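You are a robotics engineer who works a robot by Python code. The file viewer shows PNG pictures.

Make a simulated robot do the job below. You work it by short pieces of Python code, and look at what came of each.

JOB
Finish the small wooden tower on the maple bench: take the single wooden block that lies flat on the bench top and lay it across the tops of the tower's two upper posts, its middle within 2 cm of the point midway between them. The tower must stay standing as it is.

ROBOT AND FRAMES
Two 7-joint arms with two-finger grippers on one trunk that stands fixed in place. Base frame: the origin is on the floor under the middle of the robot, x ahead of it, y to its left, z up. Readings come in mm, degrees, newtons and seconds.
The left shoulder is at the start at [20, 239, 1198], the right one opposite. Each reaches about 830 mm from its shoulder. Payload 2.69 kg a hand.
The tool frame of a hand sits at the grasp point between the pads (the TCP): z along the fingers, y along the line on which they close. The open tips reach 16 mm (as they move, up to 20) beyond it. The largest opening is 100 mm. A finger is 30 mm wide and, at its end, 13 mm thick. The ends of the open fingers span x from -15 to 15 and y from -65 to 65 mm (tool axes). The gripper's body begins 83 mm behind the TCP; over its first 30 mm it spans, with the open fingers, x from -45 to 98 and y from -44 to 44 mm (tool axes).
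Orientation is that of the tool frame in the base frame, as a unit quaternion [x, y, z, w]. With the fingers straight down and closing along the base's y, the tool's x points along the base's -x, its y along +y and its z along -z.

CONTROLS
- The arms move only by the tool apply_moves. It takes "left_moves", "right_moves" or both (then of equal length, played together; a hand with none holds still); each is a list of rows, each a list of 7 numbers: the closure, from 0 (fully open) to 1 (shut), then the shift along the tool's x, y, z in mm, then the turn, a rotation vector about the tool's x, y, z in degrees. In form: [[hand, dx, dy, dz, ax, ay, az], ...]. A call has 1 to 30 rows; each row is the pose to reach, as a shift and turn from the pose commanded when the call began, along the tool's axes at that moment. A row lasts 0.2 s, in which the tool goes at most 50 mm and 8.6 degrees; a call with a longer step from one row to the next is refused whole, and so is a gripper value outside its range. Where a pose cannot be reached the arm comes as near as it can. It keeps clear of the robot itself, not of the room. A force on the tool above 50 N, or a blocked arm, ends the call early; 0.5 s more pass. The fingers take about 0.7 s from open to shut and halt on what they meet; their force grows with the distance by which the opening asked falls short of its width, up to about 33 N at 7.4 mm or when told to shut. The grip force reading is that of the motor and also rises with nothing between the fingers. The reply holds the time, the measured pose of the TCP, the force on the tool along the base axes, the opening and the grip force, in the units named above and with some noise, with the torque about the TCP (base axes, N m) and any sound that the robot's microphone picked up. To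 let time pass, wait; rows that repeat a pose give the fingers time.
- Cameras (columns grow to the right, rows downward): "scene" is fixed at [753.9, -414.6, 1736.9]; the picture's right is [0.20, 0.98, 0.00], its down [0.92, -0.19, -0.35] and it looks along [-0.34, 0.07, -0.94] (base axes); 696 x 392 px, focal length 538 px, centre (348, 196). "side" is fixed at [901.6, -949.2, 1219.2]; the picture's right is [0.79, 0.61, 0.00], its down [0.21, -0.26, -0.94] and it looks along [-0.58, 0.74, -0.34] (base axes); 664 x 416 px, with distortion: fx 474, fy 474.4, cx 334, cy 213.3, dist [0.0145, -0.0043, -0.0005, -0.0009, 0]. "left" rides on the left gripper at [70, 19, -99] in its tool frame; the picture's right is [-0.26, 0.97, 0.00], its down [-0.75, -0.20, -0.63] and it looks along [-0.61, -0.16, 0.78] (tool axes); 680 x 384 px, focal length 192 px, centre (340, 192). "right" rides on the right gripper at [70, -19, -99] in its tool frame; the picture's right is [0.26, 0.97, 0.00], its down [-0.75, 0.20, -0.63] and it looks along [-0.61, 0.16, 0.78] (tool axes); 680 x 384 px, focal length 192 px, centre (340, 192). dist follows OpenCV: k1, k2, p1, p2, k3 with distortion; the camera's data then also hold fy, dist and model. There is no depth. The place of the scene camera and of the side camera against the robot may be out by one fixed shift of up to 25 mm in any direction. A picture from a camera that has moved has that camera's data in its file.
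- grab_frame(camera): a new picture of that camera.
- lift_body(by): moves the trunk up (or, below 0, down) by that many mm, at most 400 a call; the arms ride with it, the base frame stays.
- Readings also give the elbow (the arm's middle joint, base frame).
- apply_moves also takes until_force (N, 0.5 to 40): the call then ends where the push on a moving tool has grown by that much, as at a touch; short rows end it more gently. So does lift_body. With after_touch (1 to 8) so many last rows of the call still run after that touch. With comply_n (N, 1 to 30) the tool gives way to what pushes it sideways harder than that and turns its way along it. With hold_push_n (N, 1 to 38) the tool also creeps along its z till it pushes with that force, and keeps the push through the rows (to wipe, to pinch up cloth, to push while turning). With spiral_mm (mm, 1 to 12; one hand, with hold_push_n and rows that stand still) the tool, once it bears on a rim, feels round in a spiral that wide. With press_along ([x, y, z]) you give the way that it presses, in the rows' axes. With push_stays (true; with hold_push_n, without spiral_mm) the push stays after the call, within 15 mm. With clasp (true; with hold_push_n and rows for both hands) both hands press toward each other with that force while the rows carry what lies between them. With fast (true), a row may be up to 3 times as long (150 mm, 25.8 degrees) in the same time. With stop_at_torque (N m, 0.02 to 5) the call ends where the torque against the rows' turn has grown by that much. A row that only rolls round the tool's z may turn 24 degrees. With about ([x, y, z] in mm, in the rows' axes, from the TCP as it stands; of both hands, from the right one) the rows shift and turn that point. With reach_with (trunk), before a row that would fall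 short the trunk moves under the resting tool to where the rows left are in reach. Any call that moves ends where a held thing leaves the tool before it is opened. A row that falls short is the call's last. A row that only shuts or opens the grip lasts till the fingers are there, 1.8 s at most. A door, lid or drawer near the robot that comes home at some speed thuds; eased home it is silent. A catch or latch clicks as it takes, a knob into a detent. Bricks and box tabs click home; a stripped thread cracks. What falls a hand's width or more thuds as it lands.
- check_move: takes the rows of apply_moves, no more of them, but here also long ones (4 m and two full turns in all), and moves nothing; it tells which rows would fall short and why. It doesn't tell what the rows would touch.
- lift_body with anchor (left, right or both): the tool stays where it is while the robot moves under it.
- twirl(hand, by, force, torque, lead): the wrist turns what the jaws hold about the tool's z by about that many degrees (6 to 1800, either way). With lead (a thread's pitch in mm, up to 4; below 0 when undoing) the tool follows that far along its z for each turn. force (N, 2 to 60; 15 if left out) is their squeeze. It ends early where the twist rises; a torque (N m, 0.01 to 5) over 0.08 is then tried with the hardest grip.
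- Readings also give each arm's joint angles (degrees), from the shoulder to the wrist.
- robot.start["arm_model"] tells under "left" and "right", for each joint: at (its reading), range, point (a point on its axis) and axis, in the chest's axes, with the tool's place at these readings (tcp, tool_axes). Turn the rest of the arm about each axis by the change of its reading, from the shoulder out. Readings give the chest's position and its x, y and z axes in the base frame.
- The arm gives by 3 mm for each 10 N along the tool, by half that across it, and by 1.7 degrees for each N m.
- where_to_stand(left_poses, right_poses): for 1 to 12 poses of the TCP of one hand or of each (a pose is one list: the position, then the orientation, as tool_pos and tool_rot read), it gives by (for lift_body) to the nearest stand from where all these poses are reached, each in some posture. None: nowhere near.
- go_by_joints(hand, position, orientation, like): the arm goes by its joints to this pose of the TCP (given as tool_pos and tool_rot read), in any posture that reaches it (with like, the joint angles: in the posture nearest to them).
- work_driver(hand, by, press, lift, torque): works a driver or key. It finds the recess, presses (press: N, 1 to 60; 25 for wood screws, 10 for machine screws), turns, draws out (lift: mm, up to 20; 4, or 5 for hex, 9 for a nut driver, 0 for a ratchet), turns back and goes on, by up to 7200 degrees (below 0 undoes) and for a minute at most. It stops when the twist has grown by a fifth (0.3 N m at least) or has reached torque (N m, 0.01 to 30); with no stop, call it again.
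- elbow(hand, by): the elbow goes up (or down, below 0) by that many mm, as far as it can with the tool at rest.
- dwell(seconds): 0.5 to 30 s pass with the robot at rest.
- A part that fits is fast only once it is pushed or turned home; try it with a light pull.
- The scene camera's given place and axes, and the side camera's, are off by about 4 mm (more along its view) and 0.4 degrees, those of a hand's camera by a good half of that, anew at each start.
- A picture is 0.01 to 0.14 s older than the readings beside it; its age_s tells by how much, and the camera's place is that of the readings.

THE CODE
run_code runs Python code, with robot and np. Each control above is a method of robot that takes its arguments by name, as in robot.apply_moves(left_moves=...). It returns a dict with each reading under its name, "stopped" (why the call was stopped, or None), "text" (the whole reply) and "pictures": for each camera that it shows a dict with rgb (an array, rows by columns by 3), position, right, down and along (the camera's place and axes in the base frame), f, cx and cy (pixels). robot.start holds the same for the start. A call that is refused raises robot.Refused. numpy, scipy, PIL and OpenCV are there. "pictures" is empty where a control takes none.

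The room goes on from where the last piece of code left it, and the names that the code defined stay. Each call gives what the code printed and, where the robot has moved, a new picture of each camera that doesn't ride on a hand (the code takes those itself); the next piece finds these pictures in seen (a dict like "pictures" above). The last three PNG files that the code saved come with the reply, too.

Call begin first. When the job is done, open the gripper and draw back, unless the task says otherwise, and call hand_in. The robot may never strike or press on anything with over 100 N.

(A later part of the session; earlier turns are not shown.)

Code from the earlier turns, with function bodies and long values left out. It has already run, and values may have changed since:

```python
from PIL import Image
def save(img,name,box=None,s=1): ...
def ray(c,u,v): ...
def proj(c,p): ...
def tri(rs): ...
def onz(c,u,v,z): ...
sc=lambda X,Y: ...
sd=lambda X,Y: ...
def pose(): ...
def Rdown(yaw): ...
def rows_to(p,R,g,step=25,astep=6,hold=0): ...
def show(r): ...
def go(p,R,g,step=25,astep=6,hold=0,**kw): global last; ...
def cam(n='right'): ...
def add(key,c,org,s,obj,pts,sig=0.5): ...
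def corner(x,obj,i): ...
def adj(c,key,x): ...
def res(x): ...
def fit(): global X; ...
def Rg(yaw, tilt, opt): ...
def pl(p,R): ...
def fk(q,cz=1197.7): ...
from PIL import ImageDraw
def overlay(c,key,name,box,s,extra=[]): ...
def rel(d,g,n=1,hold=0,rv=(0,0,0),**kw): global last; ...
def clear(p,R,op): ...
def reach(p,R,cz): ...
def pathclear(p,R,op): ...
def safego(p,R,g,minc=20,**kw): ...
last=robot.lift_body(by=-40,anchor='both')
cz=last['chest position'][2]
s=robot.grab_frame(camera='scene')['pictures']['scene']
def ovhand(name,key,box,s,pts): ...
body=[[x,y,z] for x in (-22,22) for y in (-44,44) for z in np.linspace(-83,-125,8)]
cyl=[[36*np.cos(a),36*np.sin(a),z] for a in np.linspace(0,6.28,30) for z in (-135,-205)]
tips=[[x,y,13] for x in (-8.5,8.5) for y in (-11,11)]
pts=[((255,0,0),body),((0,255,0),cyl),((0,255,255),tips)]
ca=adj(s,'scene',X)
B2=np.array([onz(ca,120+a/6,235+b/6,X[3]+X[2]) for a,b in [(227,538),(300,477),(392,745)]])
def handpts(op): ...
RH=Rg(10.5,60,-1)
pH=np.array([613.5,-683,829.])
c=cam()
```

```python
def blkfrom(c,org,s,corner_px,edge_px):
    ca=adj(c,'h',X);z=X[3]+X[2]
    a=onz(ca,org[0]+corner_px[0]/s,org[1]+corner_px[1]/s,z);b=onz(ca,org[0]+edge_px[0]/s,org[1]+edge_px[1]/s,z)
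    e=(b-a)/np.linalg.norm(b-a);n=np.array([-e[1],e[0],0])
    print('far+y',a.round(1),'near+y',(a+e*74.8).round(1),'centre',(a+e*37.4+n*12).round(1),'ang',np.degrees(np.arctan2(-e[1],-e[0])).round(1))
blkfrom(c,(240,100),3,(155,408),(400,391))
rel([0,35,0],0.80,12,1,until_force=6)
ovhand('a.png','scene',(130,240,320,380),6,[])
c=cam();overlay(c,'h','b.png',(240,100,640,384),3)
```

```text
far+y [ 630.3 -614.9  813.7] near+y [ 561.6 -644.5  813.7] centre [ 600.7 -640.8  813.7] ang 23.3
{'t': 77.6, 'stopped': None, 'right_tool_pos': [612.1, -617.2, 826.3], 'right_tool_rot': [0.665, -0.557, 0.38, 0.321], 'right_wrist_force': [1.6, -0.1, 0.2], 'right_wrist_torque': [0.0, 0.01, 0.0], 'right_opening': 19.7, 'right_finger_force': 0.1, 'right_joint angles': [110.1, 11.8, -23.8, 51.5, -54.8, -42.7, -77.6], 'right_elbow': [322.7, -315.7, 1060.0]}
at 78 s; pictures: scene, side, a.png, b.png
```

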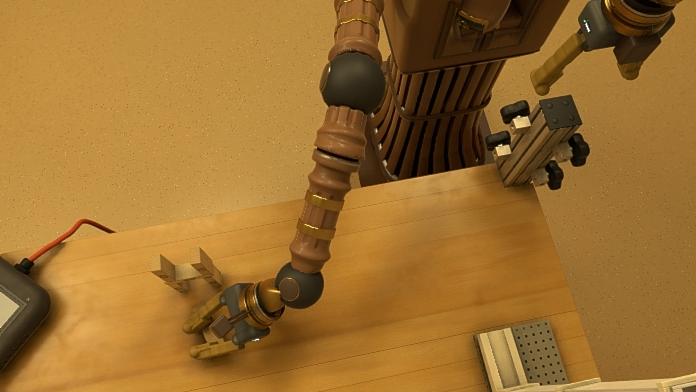

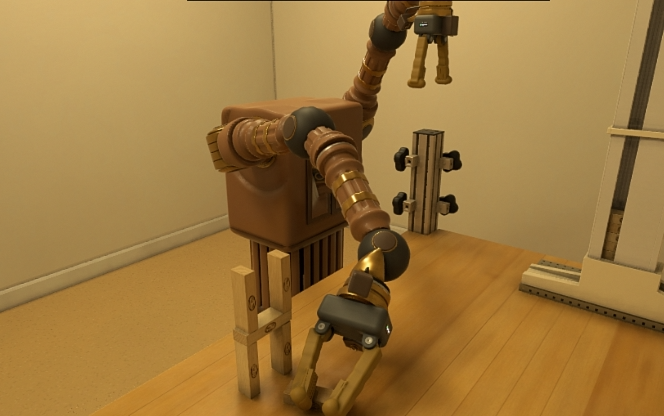

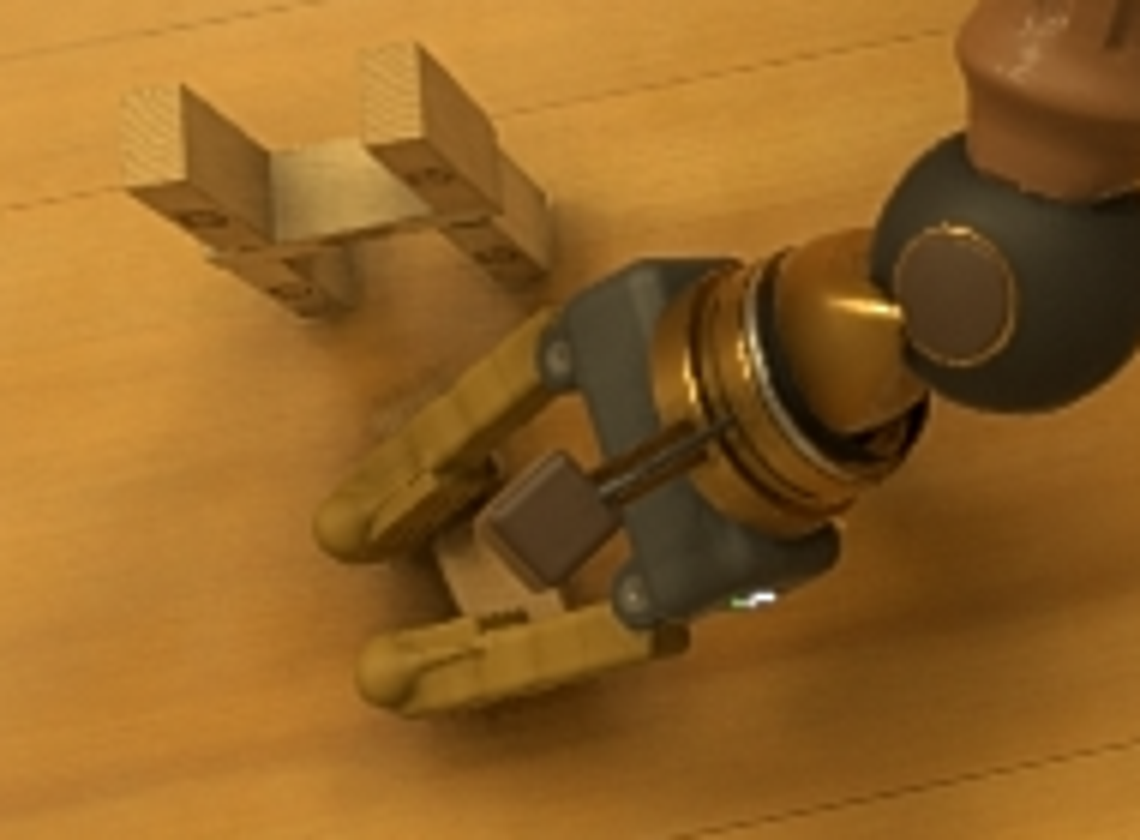

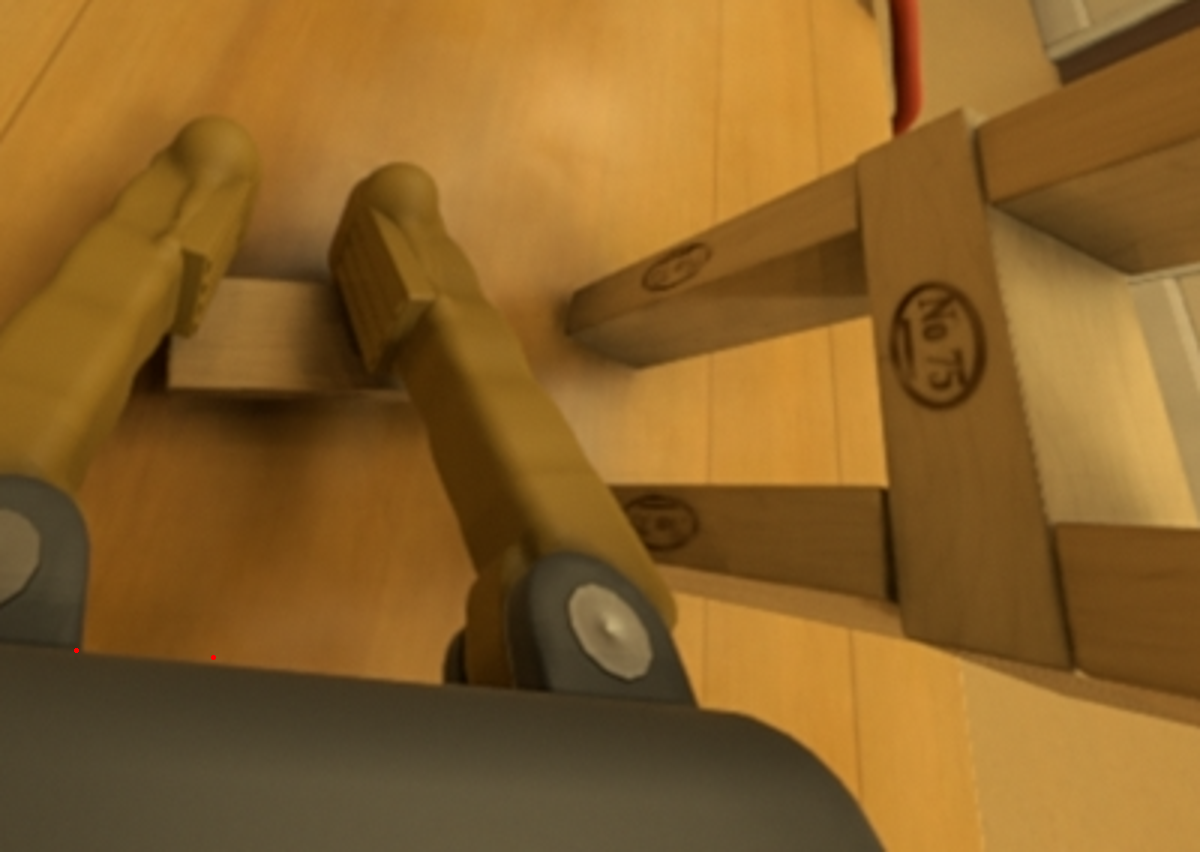

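```python
blkfrom(c,(240,100),3,(168,388),(400,391))
rel([-2,40,0],0.80,12,1,until_force=6)
ovhand('a.png','scene',(150,230,340,370),6,[])
c=cam();overlay(c,'h','b.png',(240,100,640,384),3)
```

```text
far+y [ 626.3 -583.7  813.7] near+y [ 555.6 -607.9  813.7] centre [ 594.8 -607.1  813.7] ang 18.9
{'t': 80.6, 'stopped': None, 'right_tool_pos': [609.1, -578.1, 827.7], 'right_tool_rot': [0.666, -0.556, 0.381, 0.321], 'right_wrist_force': [0.4, 0.5, 1.5], 'right_wrist_torque': [-0.01, 0.0, 0.01], 'right_opening': 19.7, 'right_finger_force': 0.0, 'right_joint angles': [112.6, 6.2, -24.6, 58.9, -54.9, -42.8, -72.6], 'right_elbow': [327.2, -282.1, 1077.2]}
at 81 s; pictures: scene, side, a.png, b.png
```

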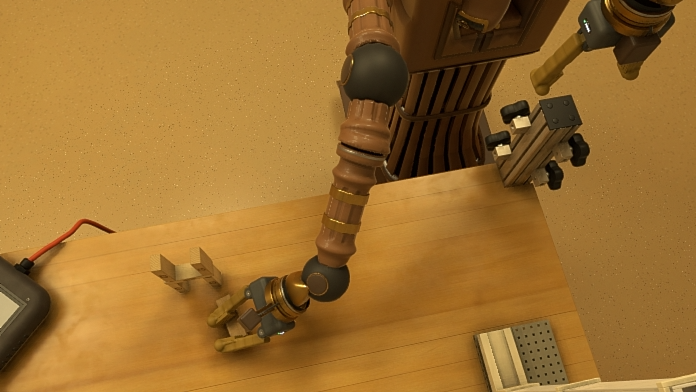

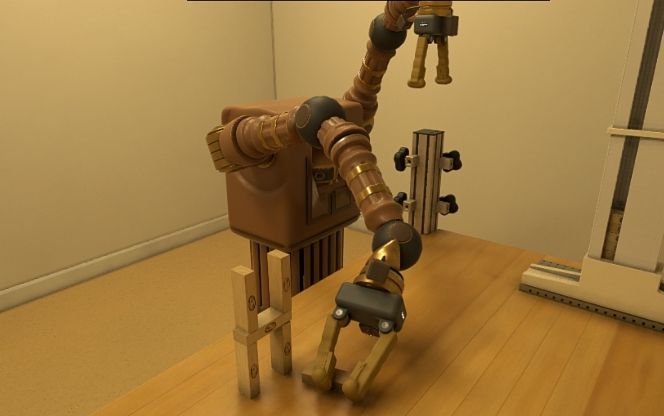

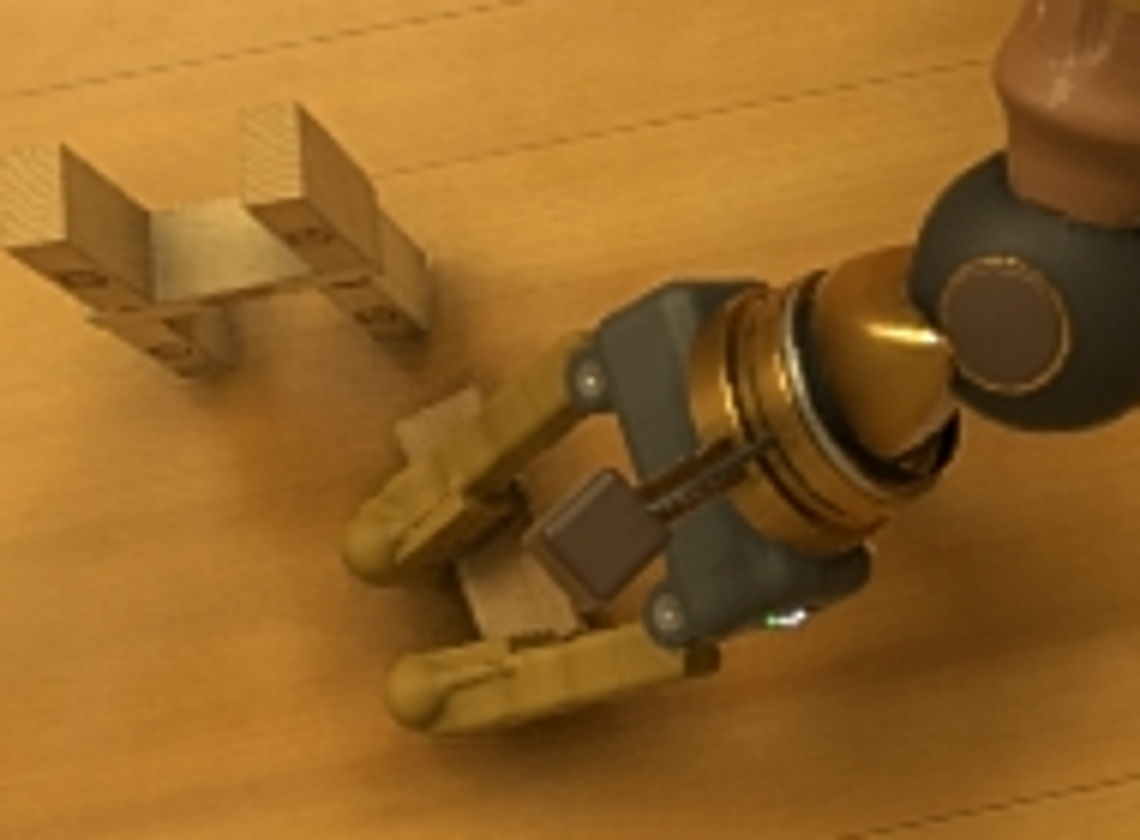

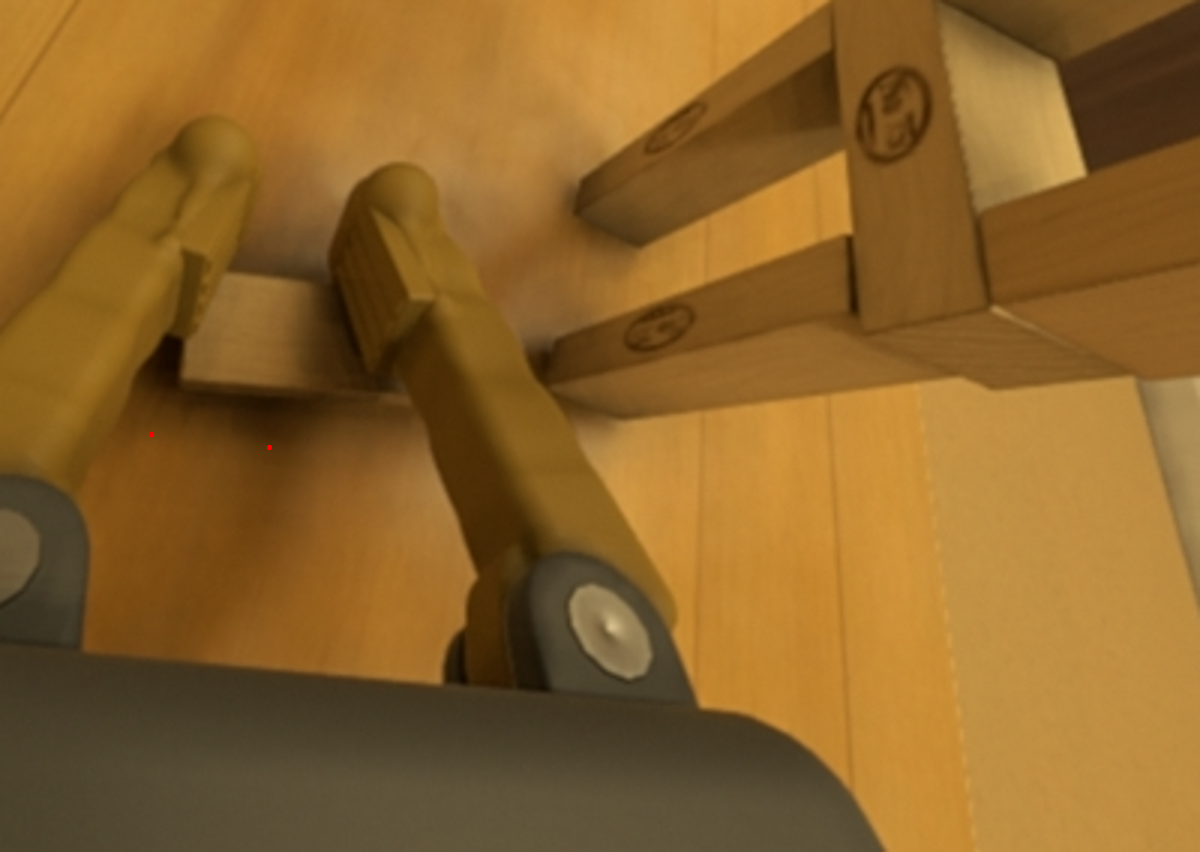

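```python
blkfrom(c,(240,100),3,(181,379),(400,393))
rel([-10,40,0],0.80,12,0,until_force=6)
assert not last['stopped']
rel([-24,90,0],0.80,22,1,until_force=6)
ovhand('a.png','scene',(190,200,380,340),6,[])
c=cam();overlay(c,'h','b.png',(240,100,640,384),3)
```

```text
far+y [ 622.6 -548.   813.7] near+y [ 550.7 -568.8  813.7] centre [ 590.  -569.9  813.7] ang 16.2
{'t': 83.5, 'stopped': None, 'right_tool_pos': [600.1, -538.9, 827.0], 'right_tool_rot': [0.665, -0.556, 0.381, 0.321], 'right_wrist_force': [1.1, -1.1, 1.7], 'right_wrist_torque': [-0.04, 0.03, 0.01], 'right_opening': 19.7, 'right_finger_force': 0.0, 'right_joint angles': [115.5, 0.2, -25.2, 67.3, -54.9, -42.1, -67.3], 'right_elbow': [318.3, -253.2, 1092.1]}
{'t': 88.3, 'stopped': None, 'right_tool_pos': [576.4, -448.4, 827.2], 'right_tool_rot': [0.666, -0.555, 0.381, 0.321], 'right_wrist_force': [0.5, -1.2, 2.5], 'right_wrist_torque': [-0.01, 0.03, 0.02], 'right_opening': 19.7, 'right_finger_force': 0.1, 'right_joint angles': [120.9, -11.5, -21.8, 80.4, -53.7, -44.2, -58.8], 'right_elbow': [306.5, -185.3, 1120.2]}
at 88 s; pictures: scene, side, a.png, b.png
```

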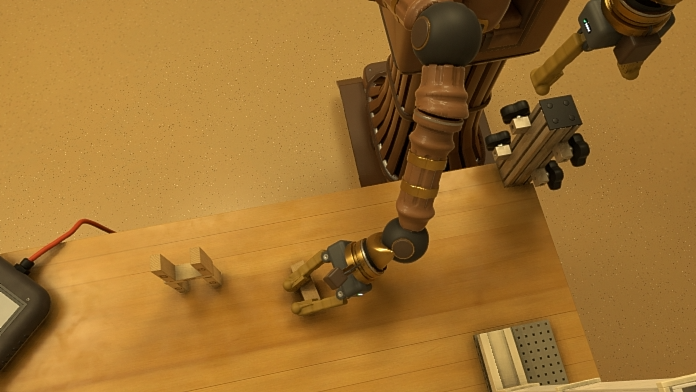

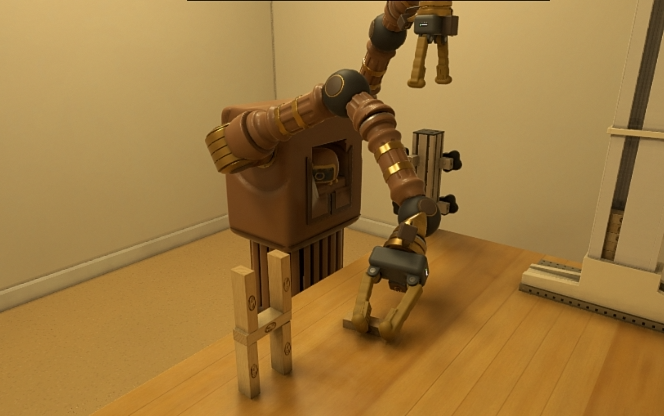

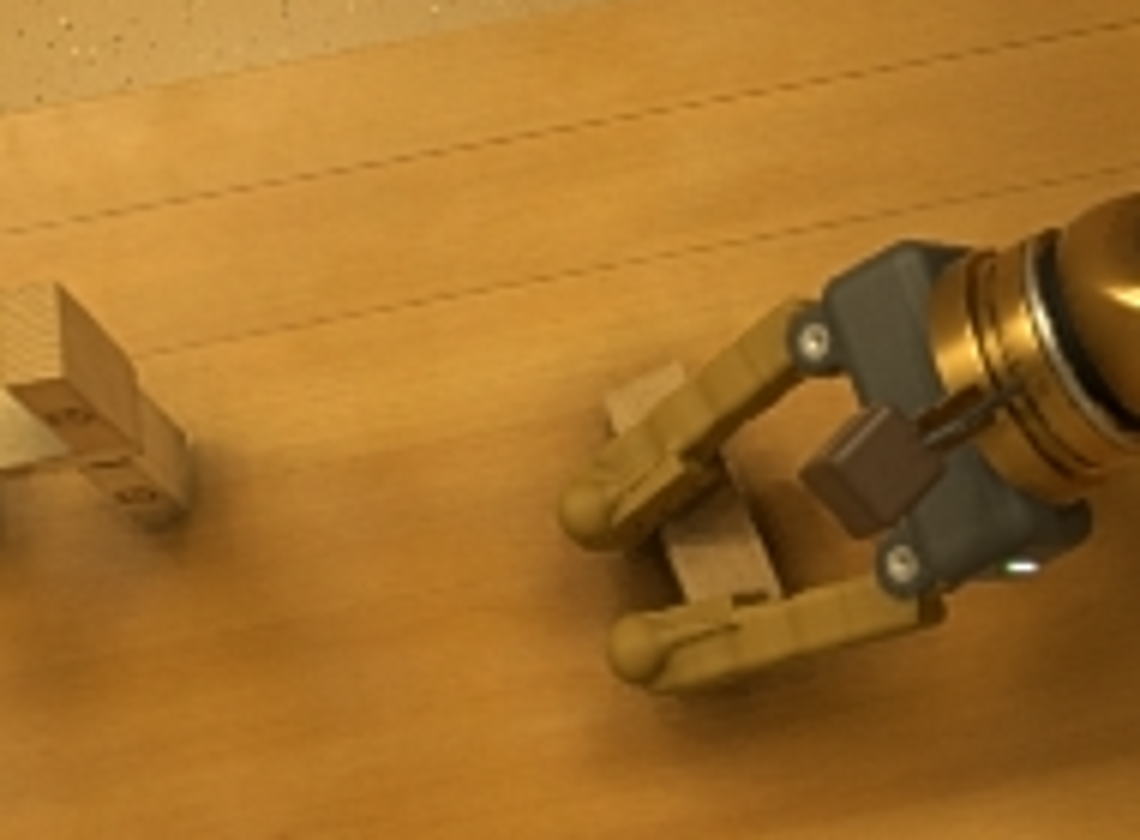

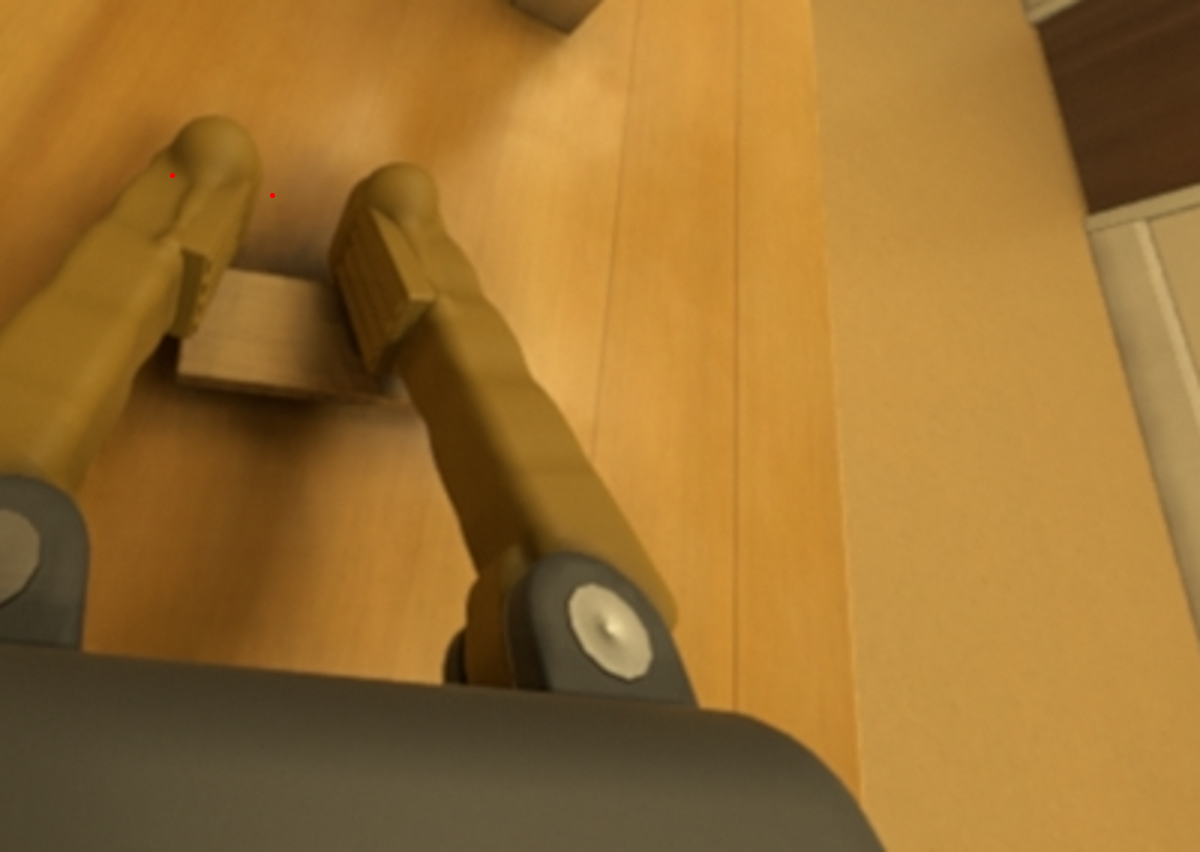

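```python
blkfrom(c,(240,100),3,(178,373),(395,394))
rel([0,-4,25],0.80,5,0)
safego([560,-425,930],Rg(10,30,-1),0.8,step=15,astep=4,minc=40)
safego([555,-430,930],Rdown(14),0.55,step=15,astep=5,hold=1,minc=40)
last=robot.lift_body(by=100,anchor='both');show(last);print(last['left_tool_pos'],last['left_joint angles'],last['chest position'])
rel([0,0,0],0.55,1,2)
c=cam();cB=c;overlay(c,'h','b.png',(220,20,440,220),5)
```

```text
far+y [ 589.5 -419.8  813.7] near+y [ 517.1 -438.4  813.7] centre [ 556.3 -440.7  813.7] ang 14.5
{'t': 89.8, 'stopped': None, 'right_tool_pos': [574.8, -452.3, 849.7], 'right_tool_rot': [0.665, -0.556, 0.381, 0.321], 'right_wrist_force': [0.2, 0.2, 0.0], 'right_wrist_torque': [0.04, -0.01, 0.01], 'right_opening': 19.7, 'right_finger_force': 0.1, 'right_joint angles': [124.1, -11.0, -21.5, 81.2, -53.3, -44.9, -61.4], 'right_elbow': [300.8, -187.8, 1133.2]}
clear [93.9 26.6] every row is in reach
{'t': 92.0, 'stopped': None, 'right_tool_pos': [560.7, -424.6, 931.4], 'right_tool_rot': [0.741, -0.619, 0.201, 0.166], 'right_wrist_force': [0.6, 0.1, -0.3], 'right_wrist_torque': [0.01, 0.01, 0.03], 'right_opening': 19.7, 'right_finger_force': 0.1, 'right_joint angles': [141.7, 8.1, -4.4, 74.8, -37.4, -60.2, -91.6], 'right_elbow': [239.2, -284.6, 1212.1]}
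clear [ 96.1 102.9] every row is in reach
{'t': 96.4, 'stopped': None, 'right_tool_pos': [554.6, -428.6, 930.4], 'right_tool_rot': [-0.122, 0.993, -0.002, -0.003], 'right_wrist_force': [0.6, 0.6, 0.2], 'right_wrist_torque': [0.0, -0.05, -0.01], 'right_opening': 44.4, 'right_finger_force': 0.1, 'right_joint angles': [136.4, 16.8, -9.6, 56.6, -5.4, -76.8, -31.5], 'right_elbow': [253.2, -336.4, 1184.1]}
{'t': 98.4, 'stopped': None, 'right_tool_pos': [554.7, -429.4, 929.3], 'right_tool_rot': [-0.122, 0.993, -0.002, -0.003], 'right_wrist_force': [-0.1, 0.3, -0.2], 'right_wrist_torque': [-0.01, 0.0, 0.01], 'right_opening': 44.4, 'right_finger_force': 0.1, 'right_joint angles': [130.9, 18.8, -7.9, 65.4, -6.8, -62.6, -30.4], 'right_elbow': [268.8, -346.0, 1248.8]}
[428.1, -32.9, 1136.7] [152.8, -9.4, 42.6, 68.4, -12.5, -84.9, 43.2] [18.4, -1.0, 1074.5]
{'t': 99.3, 'stopped': None, 'right_tool_pos': [553.9, -429.3, 930.1], 'right_tool_rot': [-0.122, 0.993, -0.002, -0.003], 'right_wrist_force': [0.5, -0.3, 0.2], 'right_wrist_torque': [-0.04, -0.05, 0.02], 'right_opening': 44.4, 'right_finger_force': 0.1, 'right_joint angles': [131.0, 18.8, -7.9, 65.4, -6.8, -62.6, -30.4], 'right_elbow': [266.6, -347.0, 1249.7]}
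at 99 s; pictures: scene, side, b.png
```

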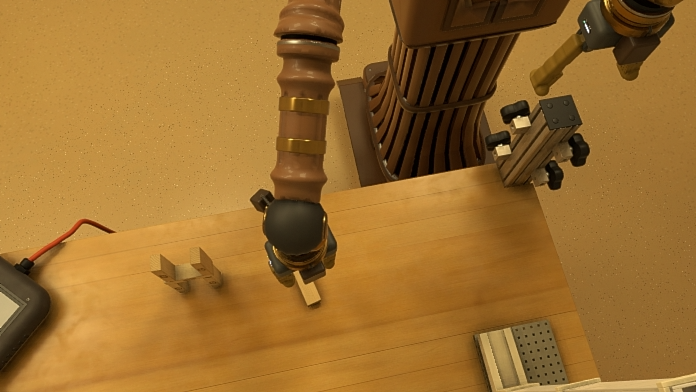

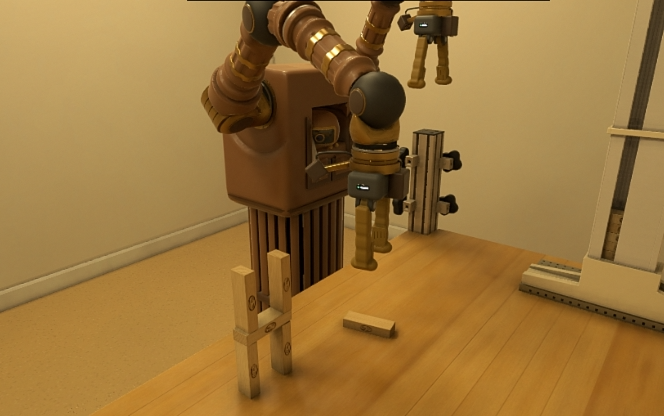

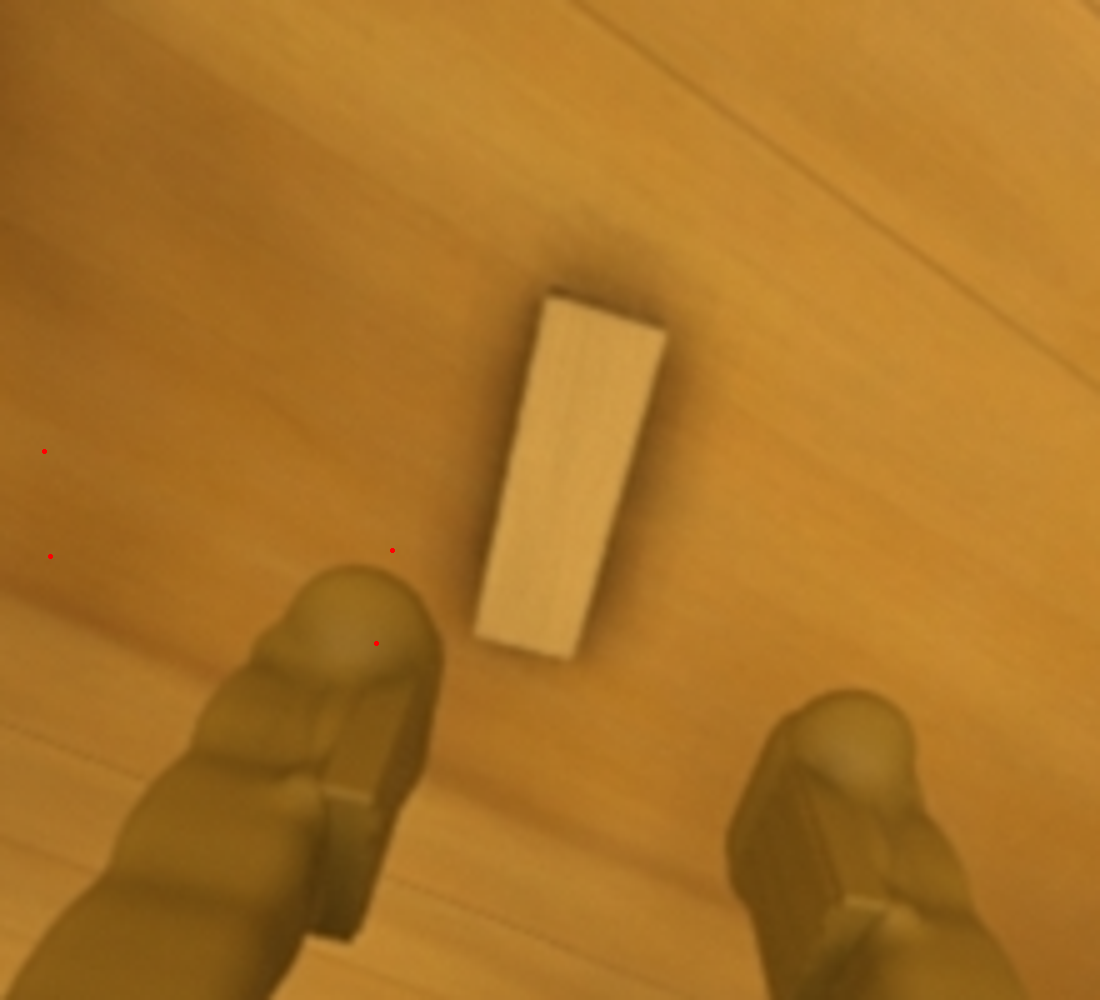

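```python
ca=adj(cB,'h',X)
B3=np.array([onz(ca,220+a/5,20+b/5,X[3]+X[2]) for a,b in [(546,296),(668,332),(571,659),(474,634)]]);print(B3.round(1))
Bc=B3.mean(0);ax=(B3[2]+B3[3]-B3[0]-B3[1])/2;yawB=np.degrees(np.arctan2(ax[1],ax[0]));print(Bc,yawB,np.linalg.norm(ax),np.linalg.norm(B3[0]-B3[1]),np.linalg.norm(B3[2]-B3[3]))
RB=Rdown(yawB)
go([Bc[0],Bc[1],850],RB,0.6,step=12,hold=2)
go([Bc[0],Bc[1],827],RB,0.6,step=4,hold=2,until_force=4)
assert not last['stopped']
go([Bc[0],Bc[1],813],RB,0.6,step=1,until_force=3)
c=cam();overlay(c,'h','a.png',(240,90,440,290),5,extra=list(B3))
s=robot.grab_frame(camera='side')['pictures']['side'];save(s['rgb'],'b.png',(320,265,420,355),10)
```

```text
[[ 522.3 -459.8  813.7]
 [ 516.1 -435.6  813.7]
 [ 588.9 -419.1  813.7]
 [ 594.3 -442.8  813.7]]
[ 555.40347694 -439.31640713  813.70858405] 13.058309540824666 74.30462836166423 24.930224287191525 24.28896560541093
{'t': 101.3, 'stopped': None, 'right_tool_pos': [555.5, -437.9, 849.8], 'right_tool_rot': [-0.115, 0.993, 0.001, 0.003], 'right_wrist_force': [0.3, 0.3, -0.5], 'right_wrist_torque': [0.03, -0.03, 0.05], 'right_opening': 39.4, 'right_finger_force': 0.1, 'right_joint angles': [122.4, 21.1, -6.4, 65.2, -6.0, -54.0, -31.1], 'right_elbow': [287.5, -356.8, 1212.1]}
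{'t': 103.2, 'stopped': None, 'right_tool_pos': [555.8, -440.0, 826.7], 'right_tool_rot': [-0.112, 0.994, 0.001, -0.003], 'right_wrist_force': [-0.2, -0.6, -0.7], 'right_wrist_torque': [-0.02, 0.01, 0.02], 'right_opening': 39.4, 'right_finger_force': 0.1, 'right_joint angles': [119.3, 21.2, -6.0, 63.8, -5.7, -53.0, -31.0], 'right_elbow': [299.1, -358.4, 1195.6]}
{'t': 105.7, 'stopped': "stopped in row 10 (right hand): the force on the tool changed by as much as was asked; the commanded pose now lies on the row's line, as far along as the tool got", 'right_tool_pos': [557.8, -439.2, 820.3], 'right_tool_rot': [-0.114, 0.993, 0.0, 0.001], 'right_wrist_force': [0.1, -0.3, 0.8], 'right_wrist_torque': [-0.04, -0.03, -0.01], 'right_opening': 39.4, 'right_finger_force': 0.4, 'right_joint angles': [118.6, 21.4, -5.8, 64.2, -5.7, -51.5, -31.1], 'right_elbow': [296.0, -360.9, 1192.9]}
at 106 s; pictures: scene, side, a.png, b.png
```

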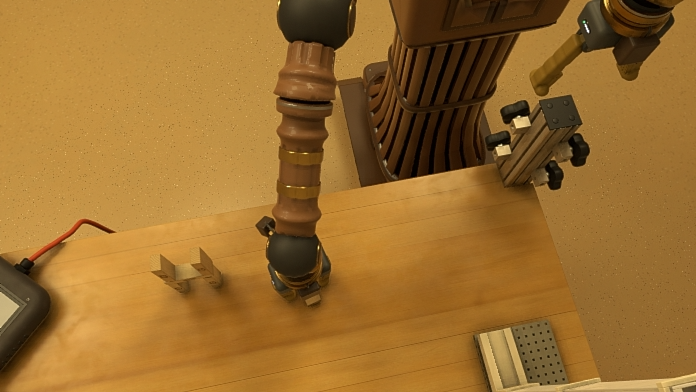

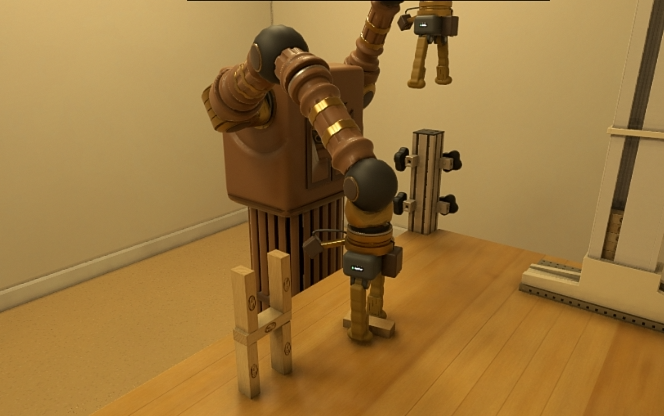

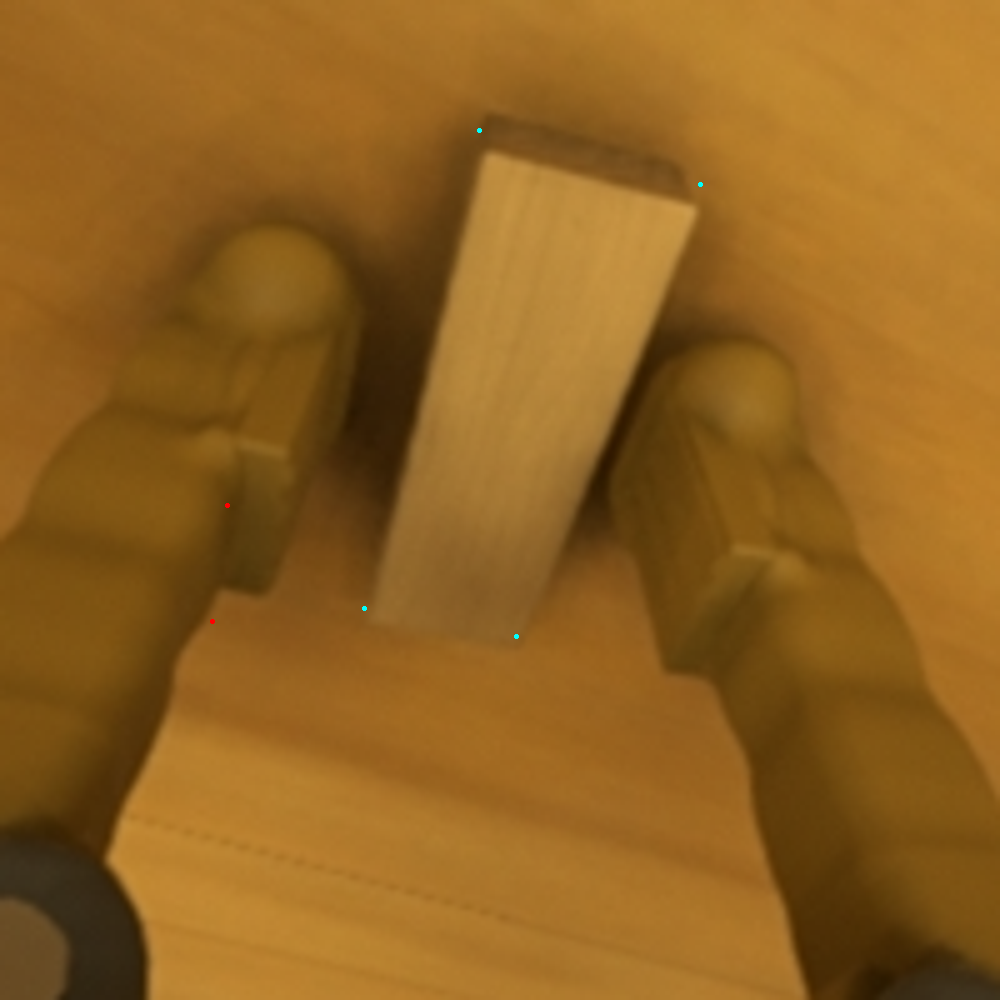

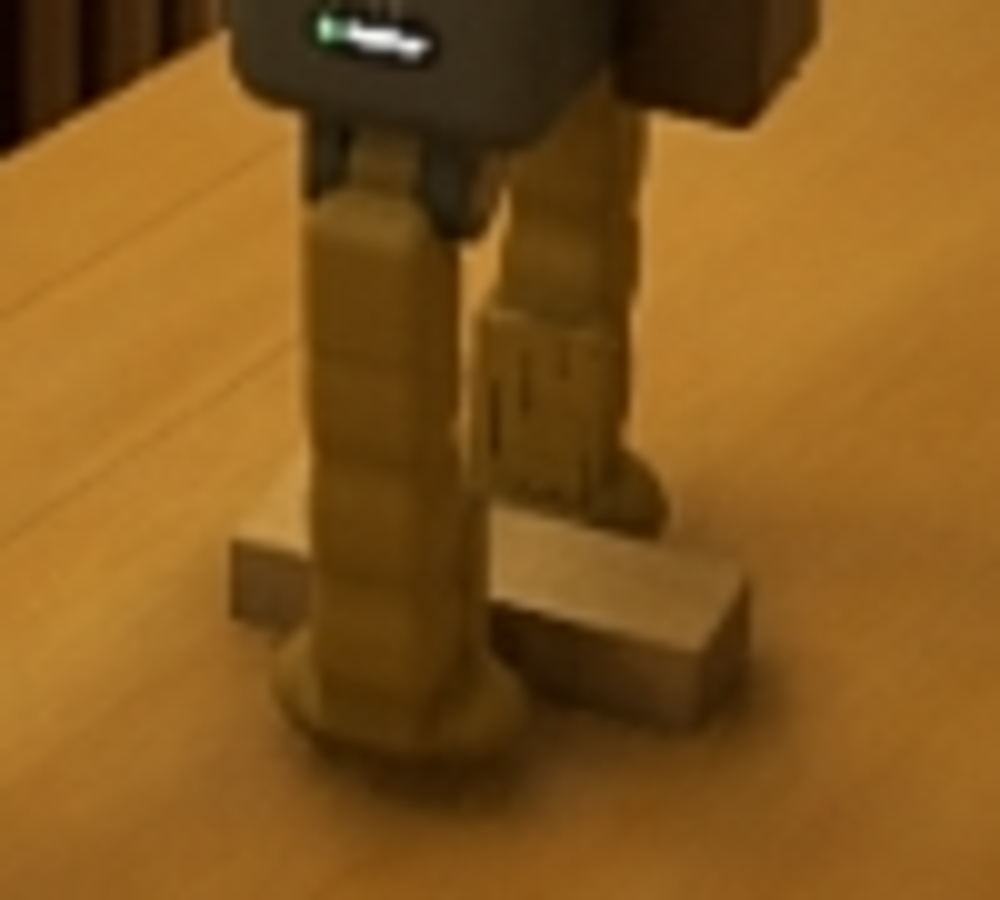

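```python
last=robot.apply_moves(right_moves=[[g,0,0,0,0,0,0] for g in (0.65,0.70,0.745,0.79,0.79,0.79,0.79)]);show(last)
GR=0.79
cG=cam();LG=last;pG,RGm=pose()
rel([0,0,9],GR,6,1)
c1=cam()
last=robot.dwell(seconds=10);show(last)
c2=cam()
save(np.hstack([k['rgb'][100:230,290:400] for k in (cG,c1,c2)]),'a.png',None,5)
s=robot.grab_frame(camera='side')['pictures']['side'];save(s['rgb'],'b.png',(320,265,420,355),10)
```

```text
{'t': 107.6, 'stopped': None, 'right_tool_pos': [557.5, -439.7, 820.0], 'right_tool_rot': [-0.115, 0.993, 0.002, 0.002], 'right_wrist_force': [-0.2, 0.3, -0.1], 'right_wrist_torque': [-0.03, -0.01, -0.03], 'right_opening': 24.8, 'right_finger_force': 12.9, 'right_joint angles': [118.7, 21.6, -5.7, 64.3, -5.7, -51.5, -31.3], 'right_elbow': [294.5, -358.7, 1192.9]}
{'t': 109.1, 'stopped': None, 'right_tool_pos': [555.9, -440.4, 828.8], 'right_tool_rot': [-0.115, 0.993, 0.002, 0.001], 'right_wrist_force': [-0.1, 0.4, -0.8], 'right_wrist_torque': [-0.03, 0.0, 0.03], 'right_opening': 24.8, 'right_finger_force': 13.2, 'right_joint angles': [119.6, 21.5, -5.9, 64.1, -5.8, -52.5, -31.3], 'right_elbow': [292.5, -362.1, 1195.8]}
{'t': 119.1, 'stopped': None, 'right_tool_pos': [556.0, -439.9, 829.3], 'right_tool_rot': [-0.115, 0.993, 0.002, 0.001], 'right_wrist_force': [-1.3, -0.9, -0.8], 'right_wrist_torque': [0.0, 0.01, 0.0], 'right_opening': 24.8, 'right_finger_force': 13.0, 'right_joint angles': [119.6, 21.5, -5.9, 64.2, -5.8, -52.5, -31.3], 'right_elbow': [294.2, -359.7, 1196.9]}
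at 119 s; pictures: scene, side, a.png, b.png
```

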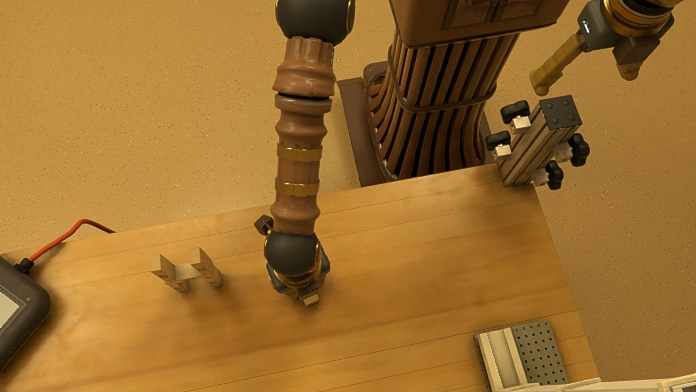

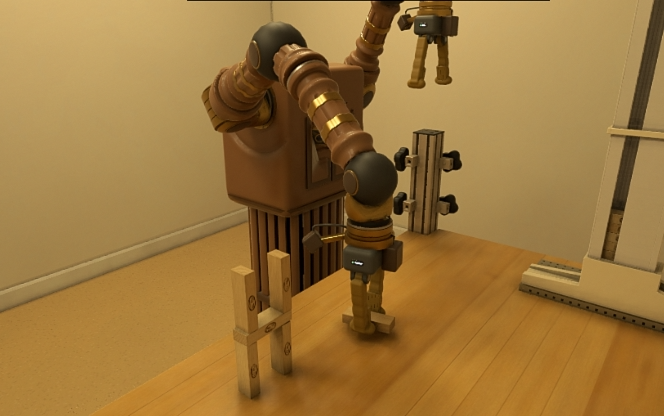

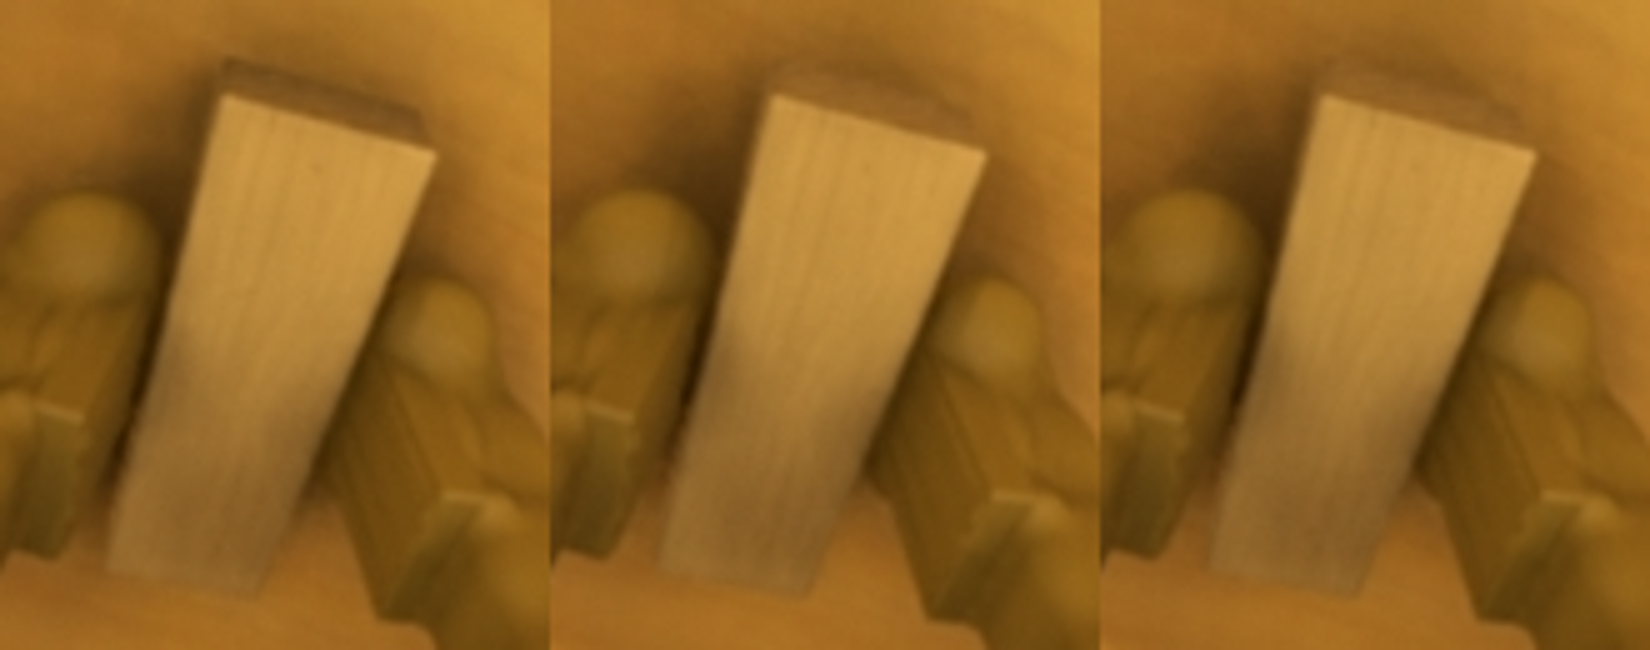

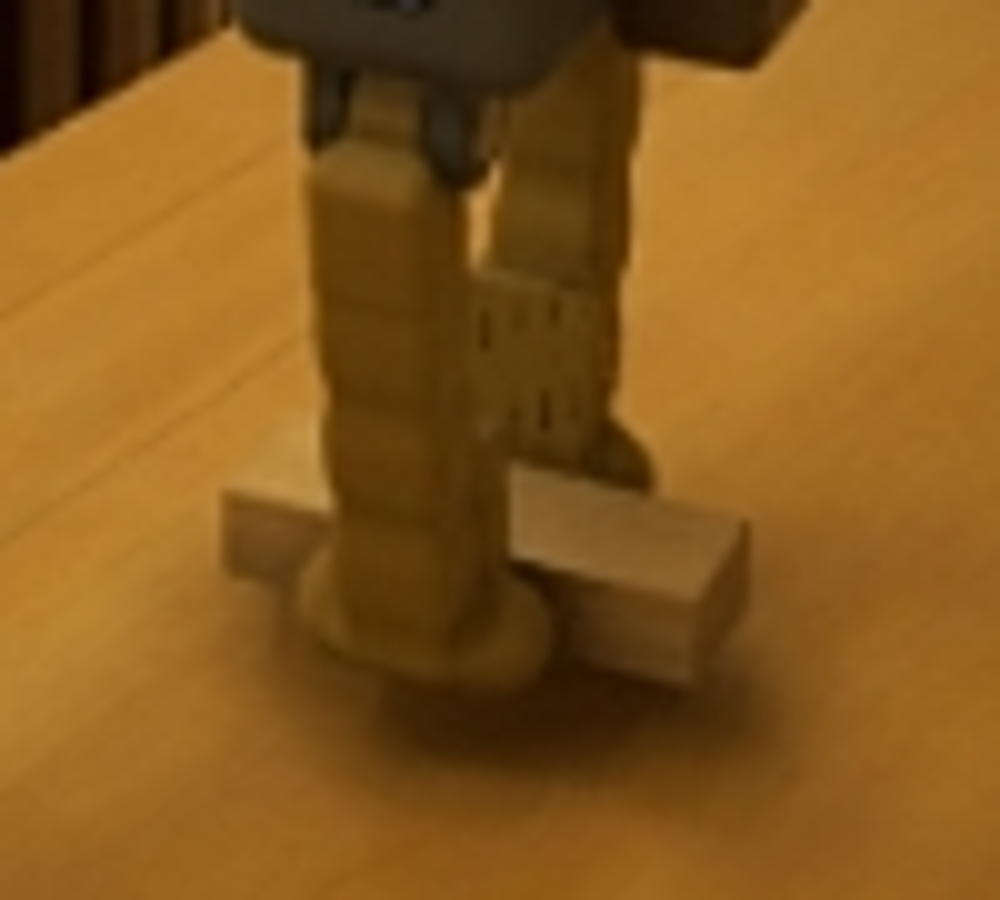

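```python
RT=Rdown(-90.5)
safego([565,-415,836],RT,GR,step=10,astep=4,hold=1,minc=40)
c3=cam()
rows=[]
for k in range(3): rows+=[[GR,0,0,-15,0,0,0],[GR,0,0,-15,0,0,0],[GR,0,0,0,0,0,0],[GR,0,0,0,0,0,0]]
rows+=[[GR,12,0,0,0,0,0],[GR,12,0,0,0,0,0],[GR,0,12,0,0,0,0],[GR,0,12,0,0,0,0],[GR,0,0,0,0,0,0],[GR,0,0,0,0,0,0]]
last=robot.apply_moves(right_moves=rows);show(last)
c4=cam()
save(np.hstack([k['rgb'][100:230,290:400] for k in (c2,c3,c4)]),'a.png',None,5)
s=robot.grab_frame(camera='side')['pictures']['side'];save(s['rgb'],'b.png',(330,255,430,345),10)
print(robot.check_move(right_moves=rows_to([565,-415,1010],RT,GR))['text'])
print(robot.check_move(right_moves=rows_to([518,-612,1005],RT,GR))['text'])
for z_ in (1075,1130,1190): print(z_,reach([518,-612,985],RT,z_),reach([518,-612,1030],RT,z_),reach([565,-415,836],RT,z_))
```

```text
clear [83.5  9.1] every row is in reach
{'t': 124.9, 'stopped': None, 'right_tool_pos': [564.3, -415.7, 834.2], 'right_tool_rot': [0.71, 0.704, -0.004, -0.001], 'right_wrist_force': [0.3, 0.1, -0.5], 'right_wrist_torque': [-0.02, 0.03, 0.01], 'right_opening': 24.8, 'right_finger_force': 12.8, 'right_joint angles': [116.9, 7.6, -23.5, 64.1, 21.5, -55.1, 60.4], 'right_elbow': [316.3, -293.0, 1196.2]}
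{'t': 128.9, 'stopped': None, 'right_tool_pos': [564.2, -414.6, 835.1], 'right_tool_rot': [0.71, 0.704, -0.001, 0.001], 'right_wrist_force': [-0.3, 0.7, 0.5], 'right_wrist_torque': [-0.02, -0.02, 0.0], 'right_opening': 24.8, 'right_finger_force': 13.3, 'right_joint angles': [117.3, 7.8, -23.1, 64.8, 21.2, -54.4, 60.4], 'right_elbow': [312.7, -294.6, 1197.5]}
every row is in reach
right hand would fall short: row 10, 11 (row 10: the arm is stretched; short by 5.0 mm and 0.0 degrees; the last pose is in reach with the trunk moved by 100.0 mm; with reach_with the robot looks for a place from which the rows are in reach)
1075 619.6 629.5 557.5
1130 610.2 616.3 561.6
1190 605.5 607.2 572.2
at 129 s; pictures: scene, side, a.png, b.png
```

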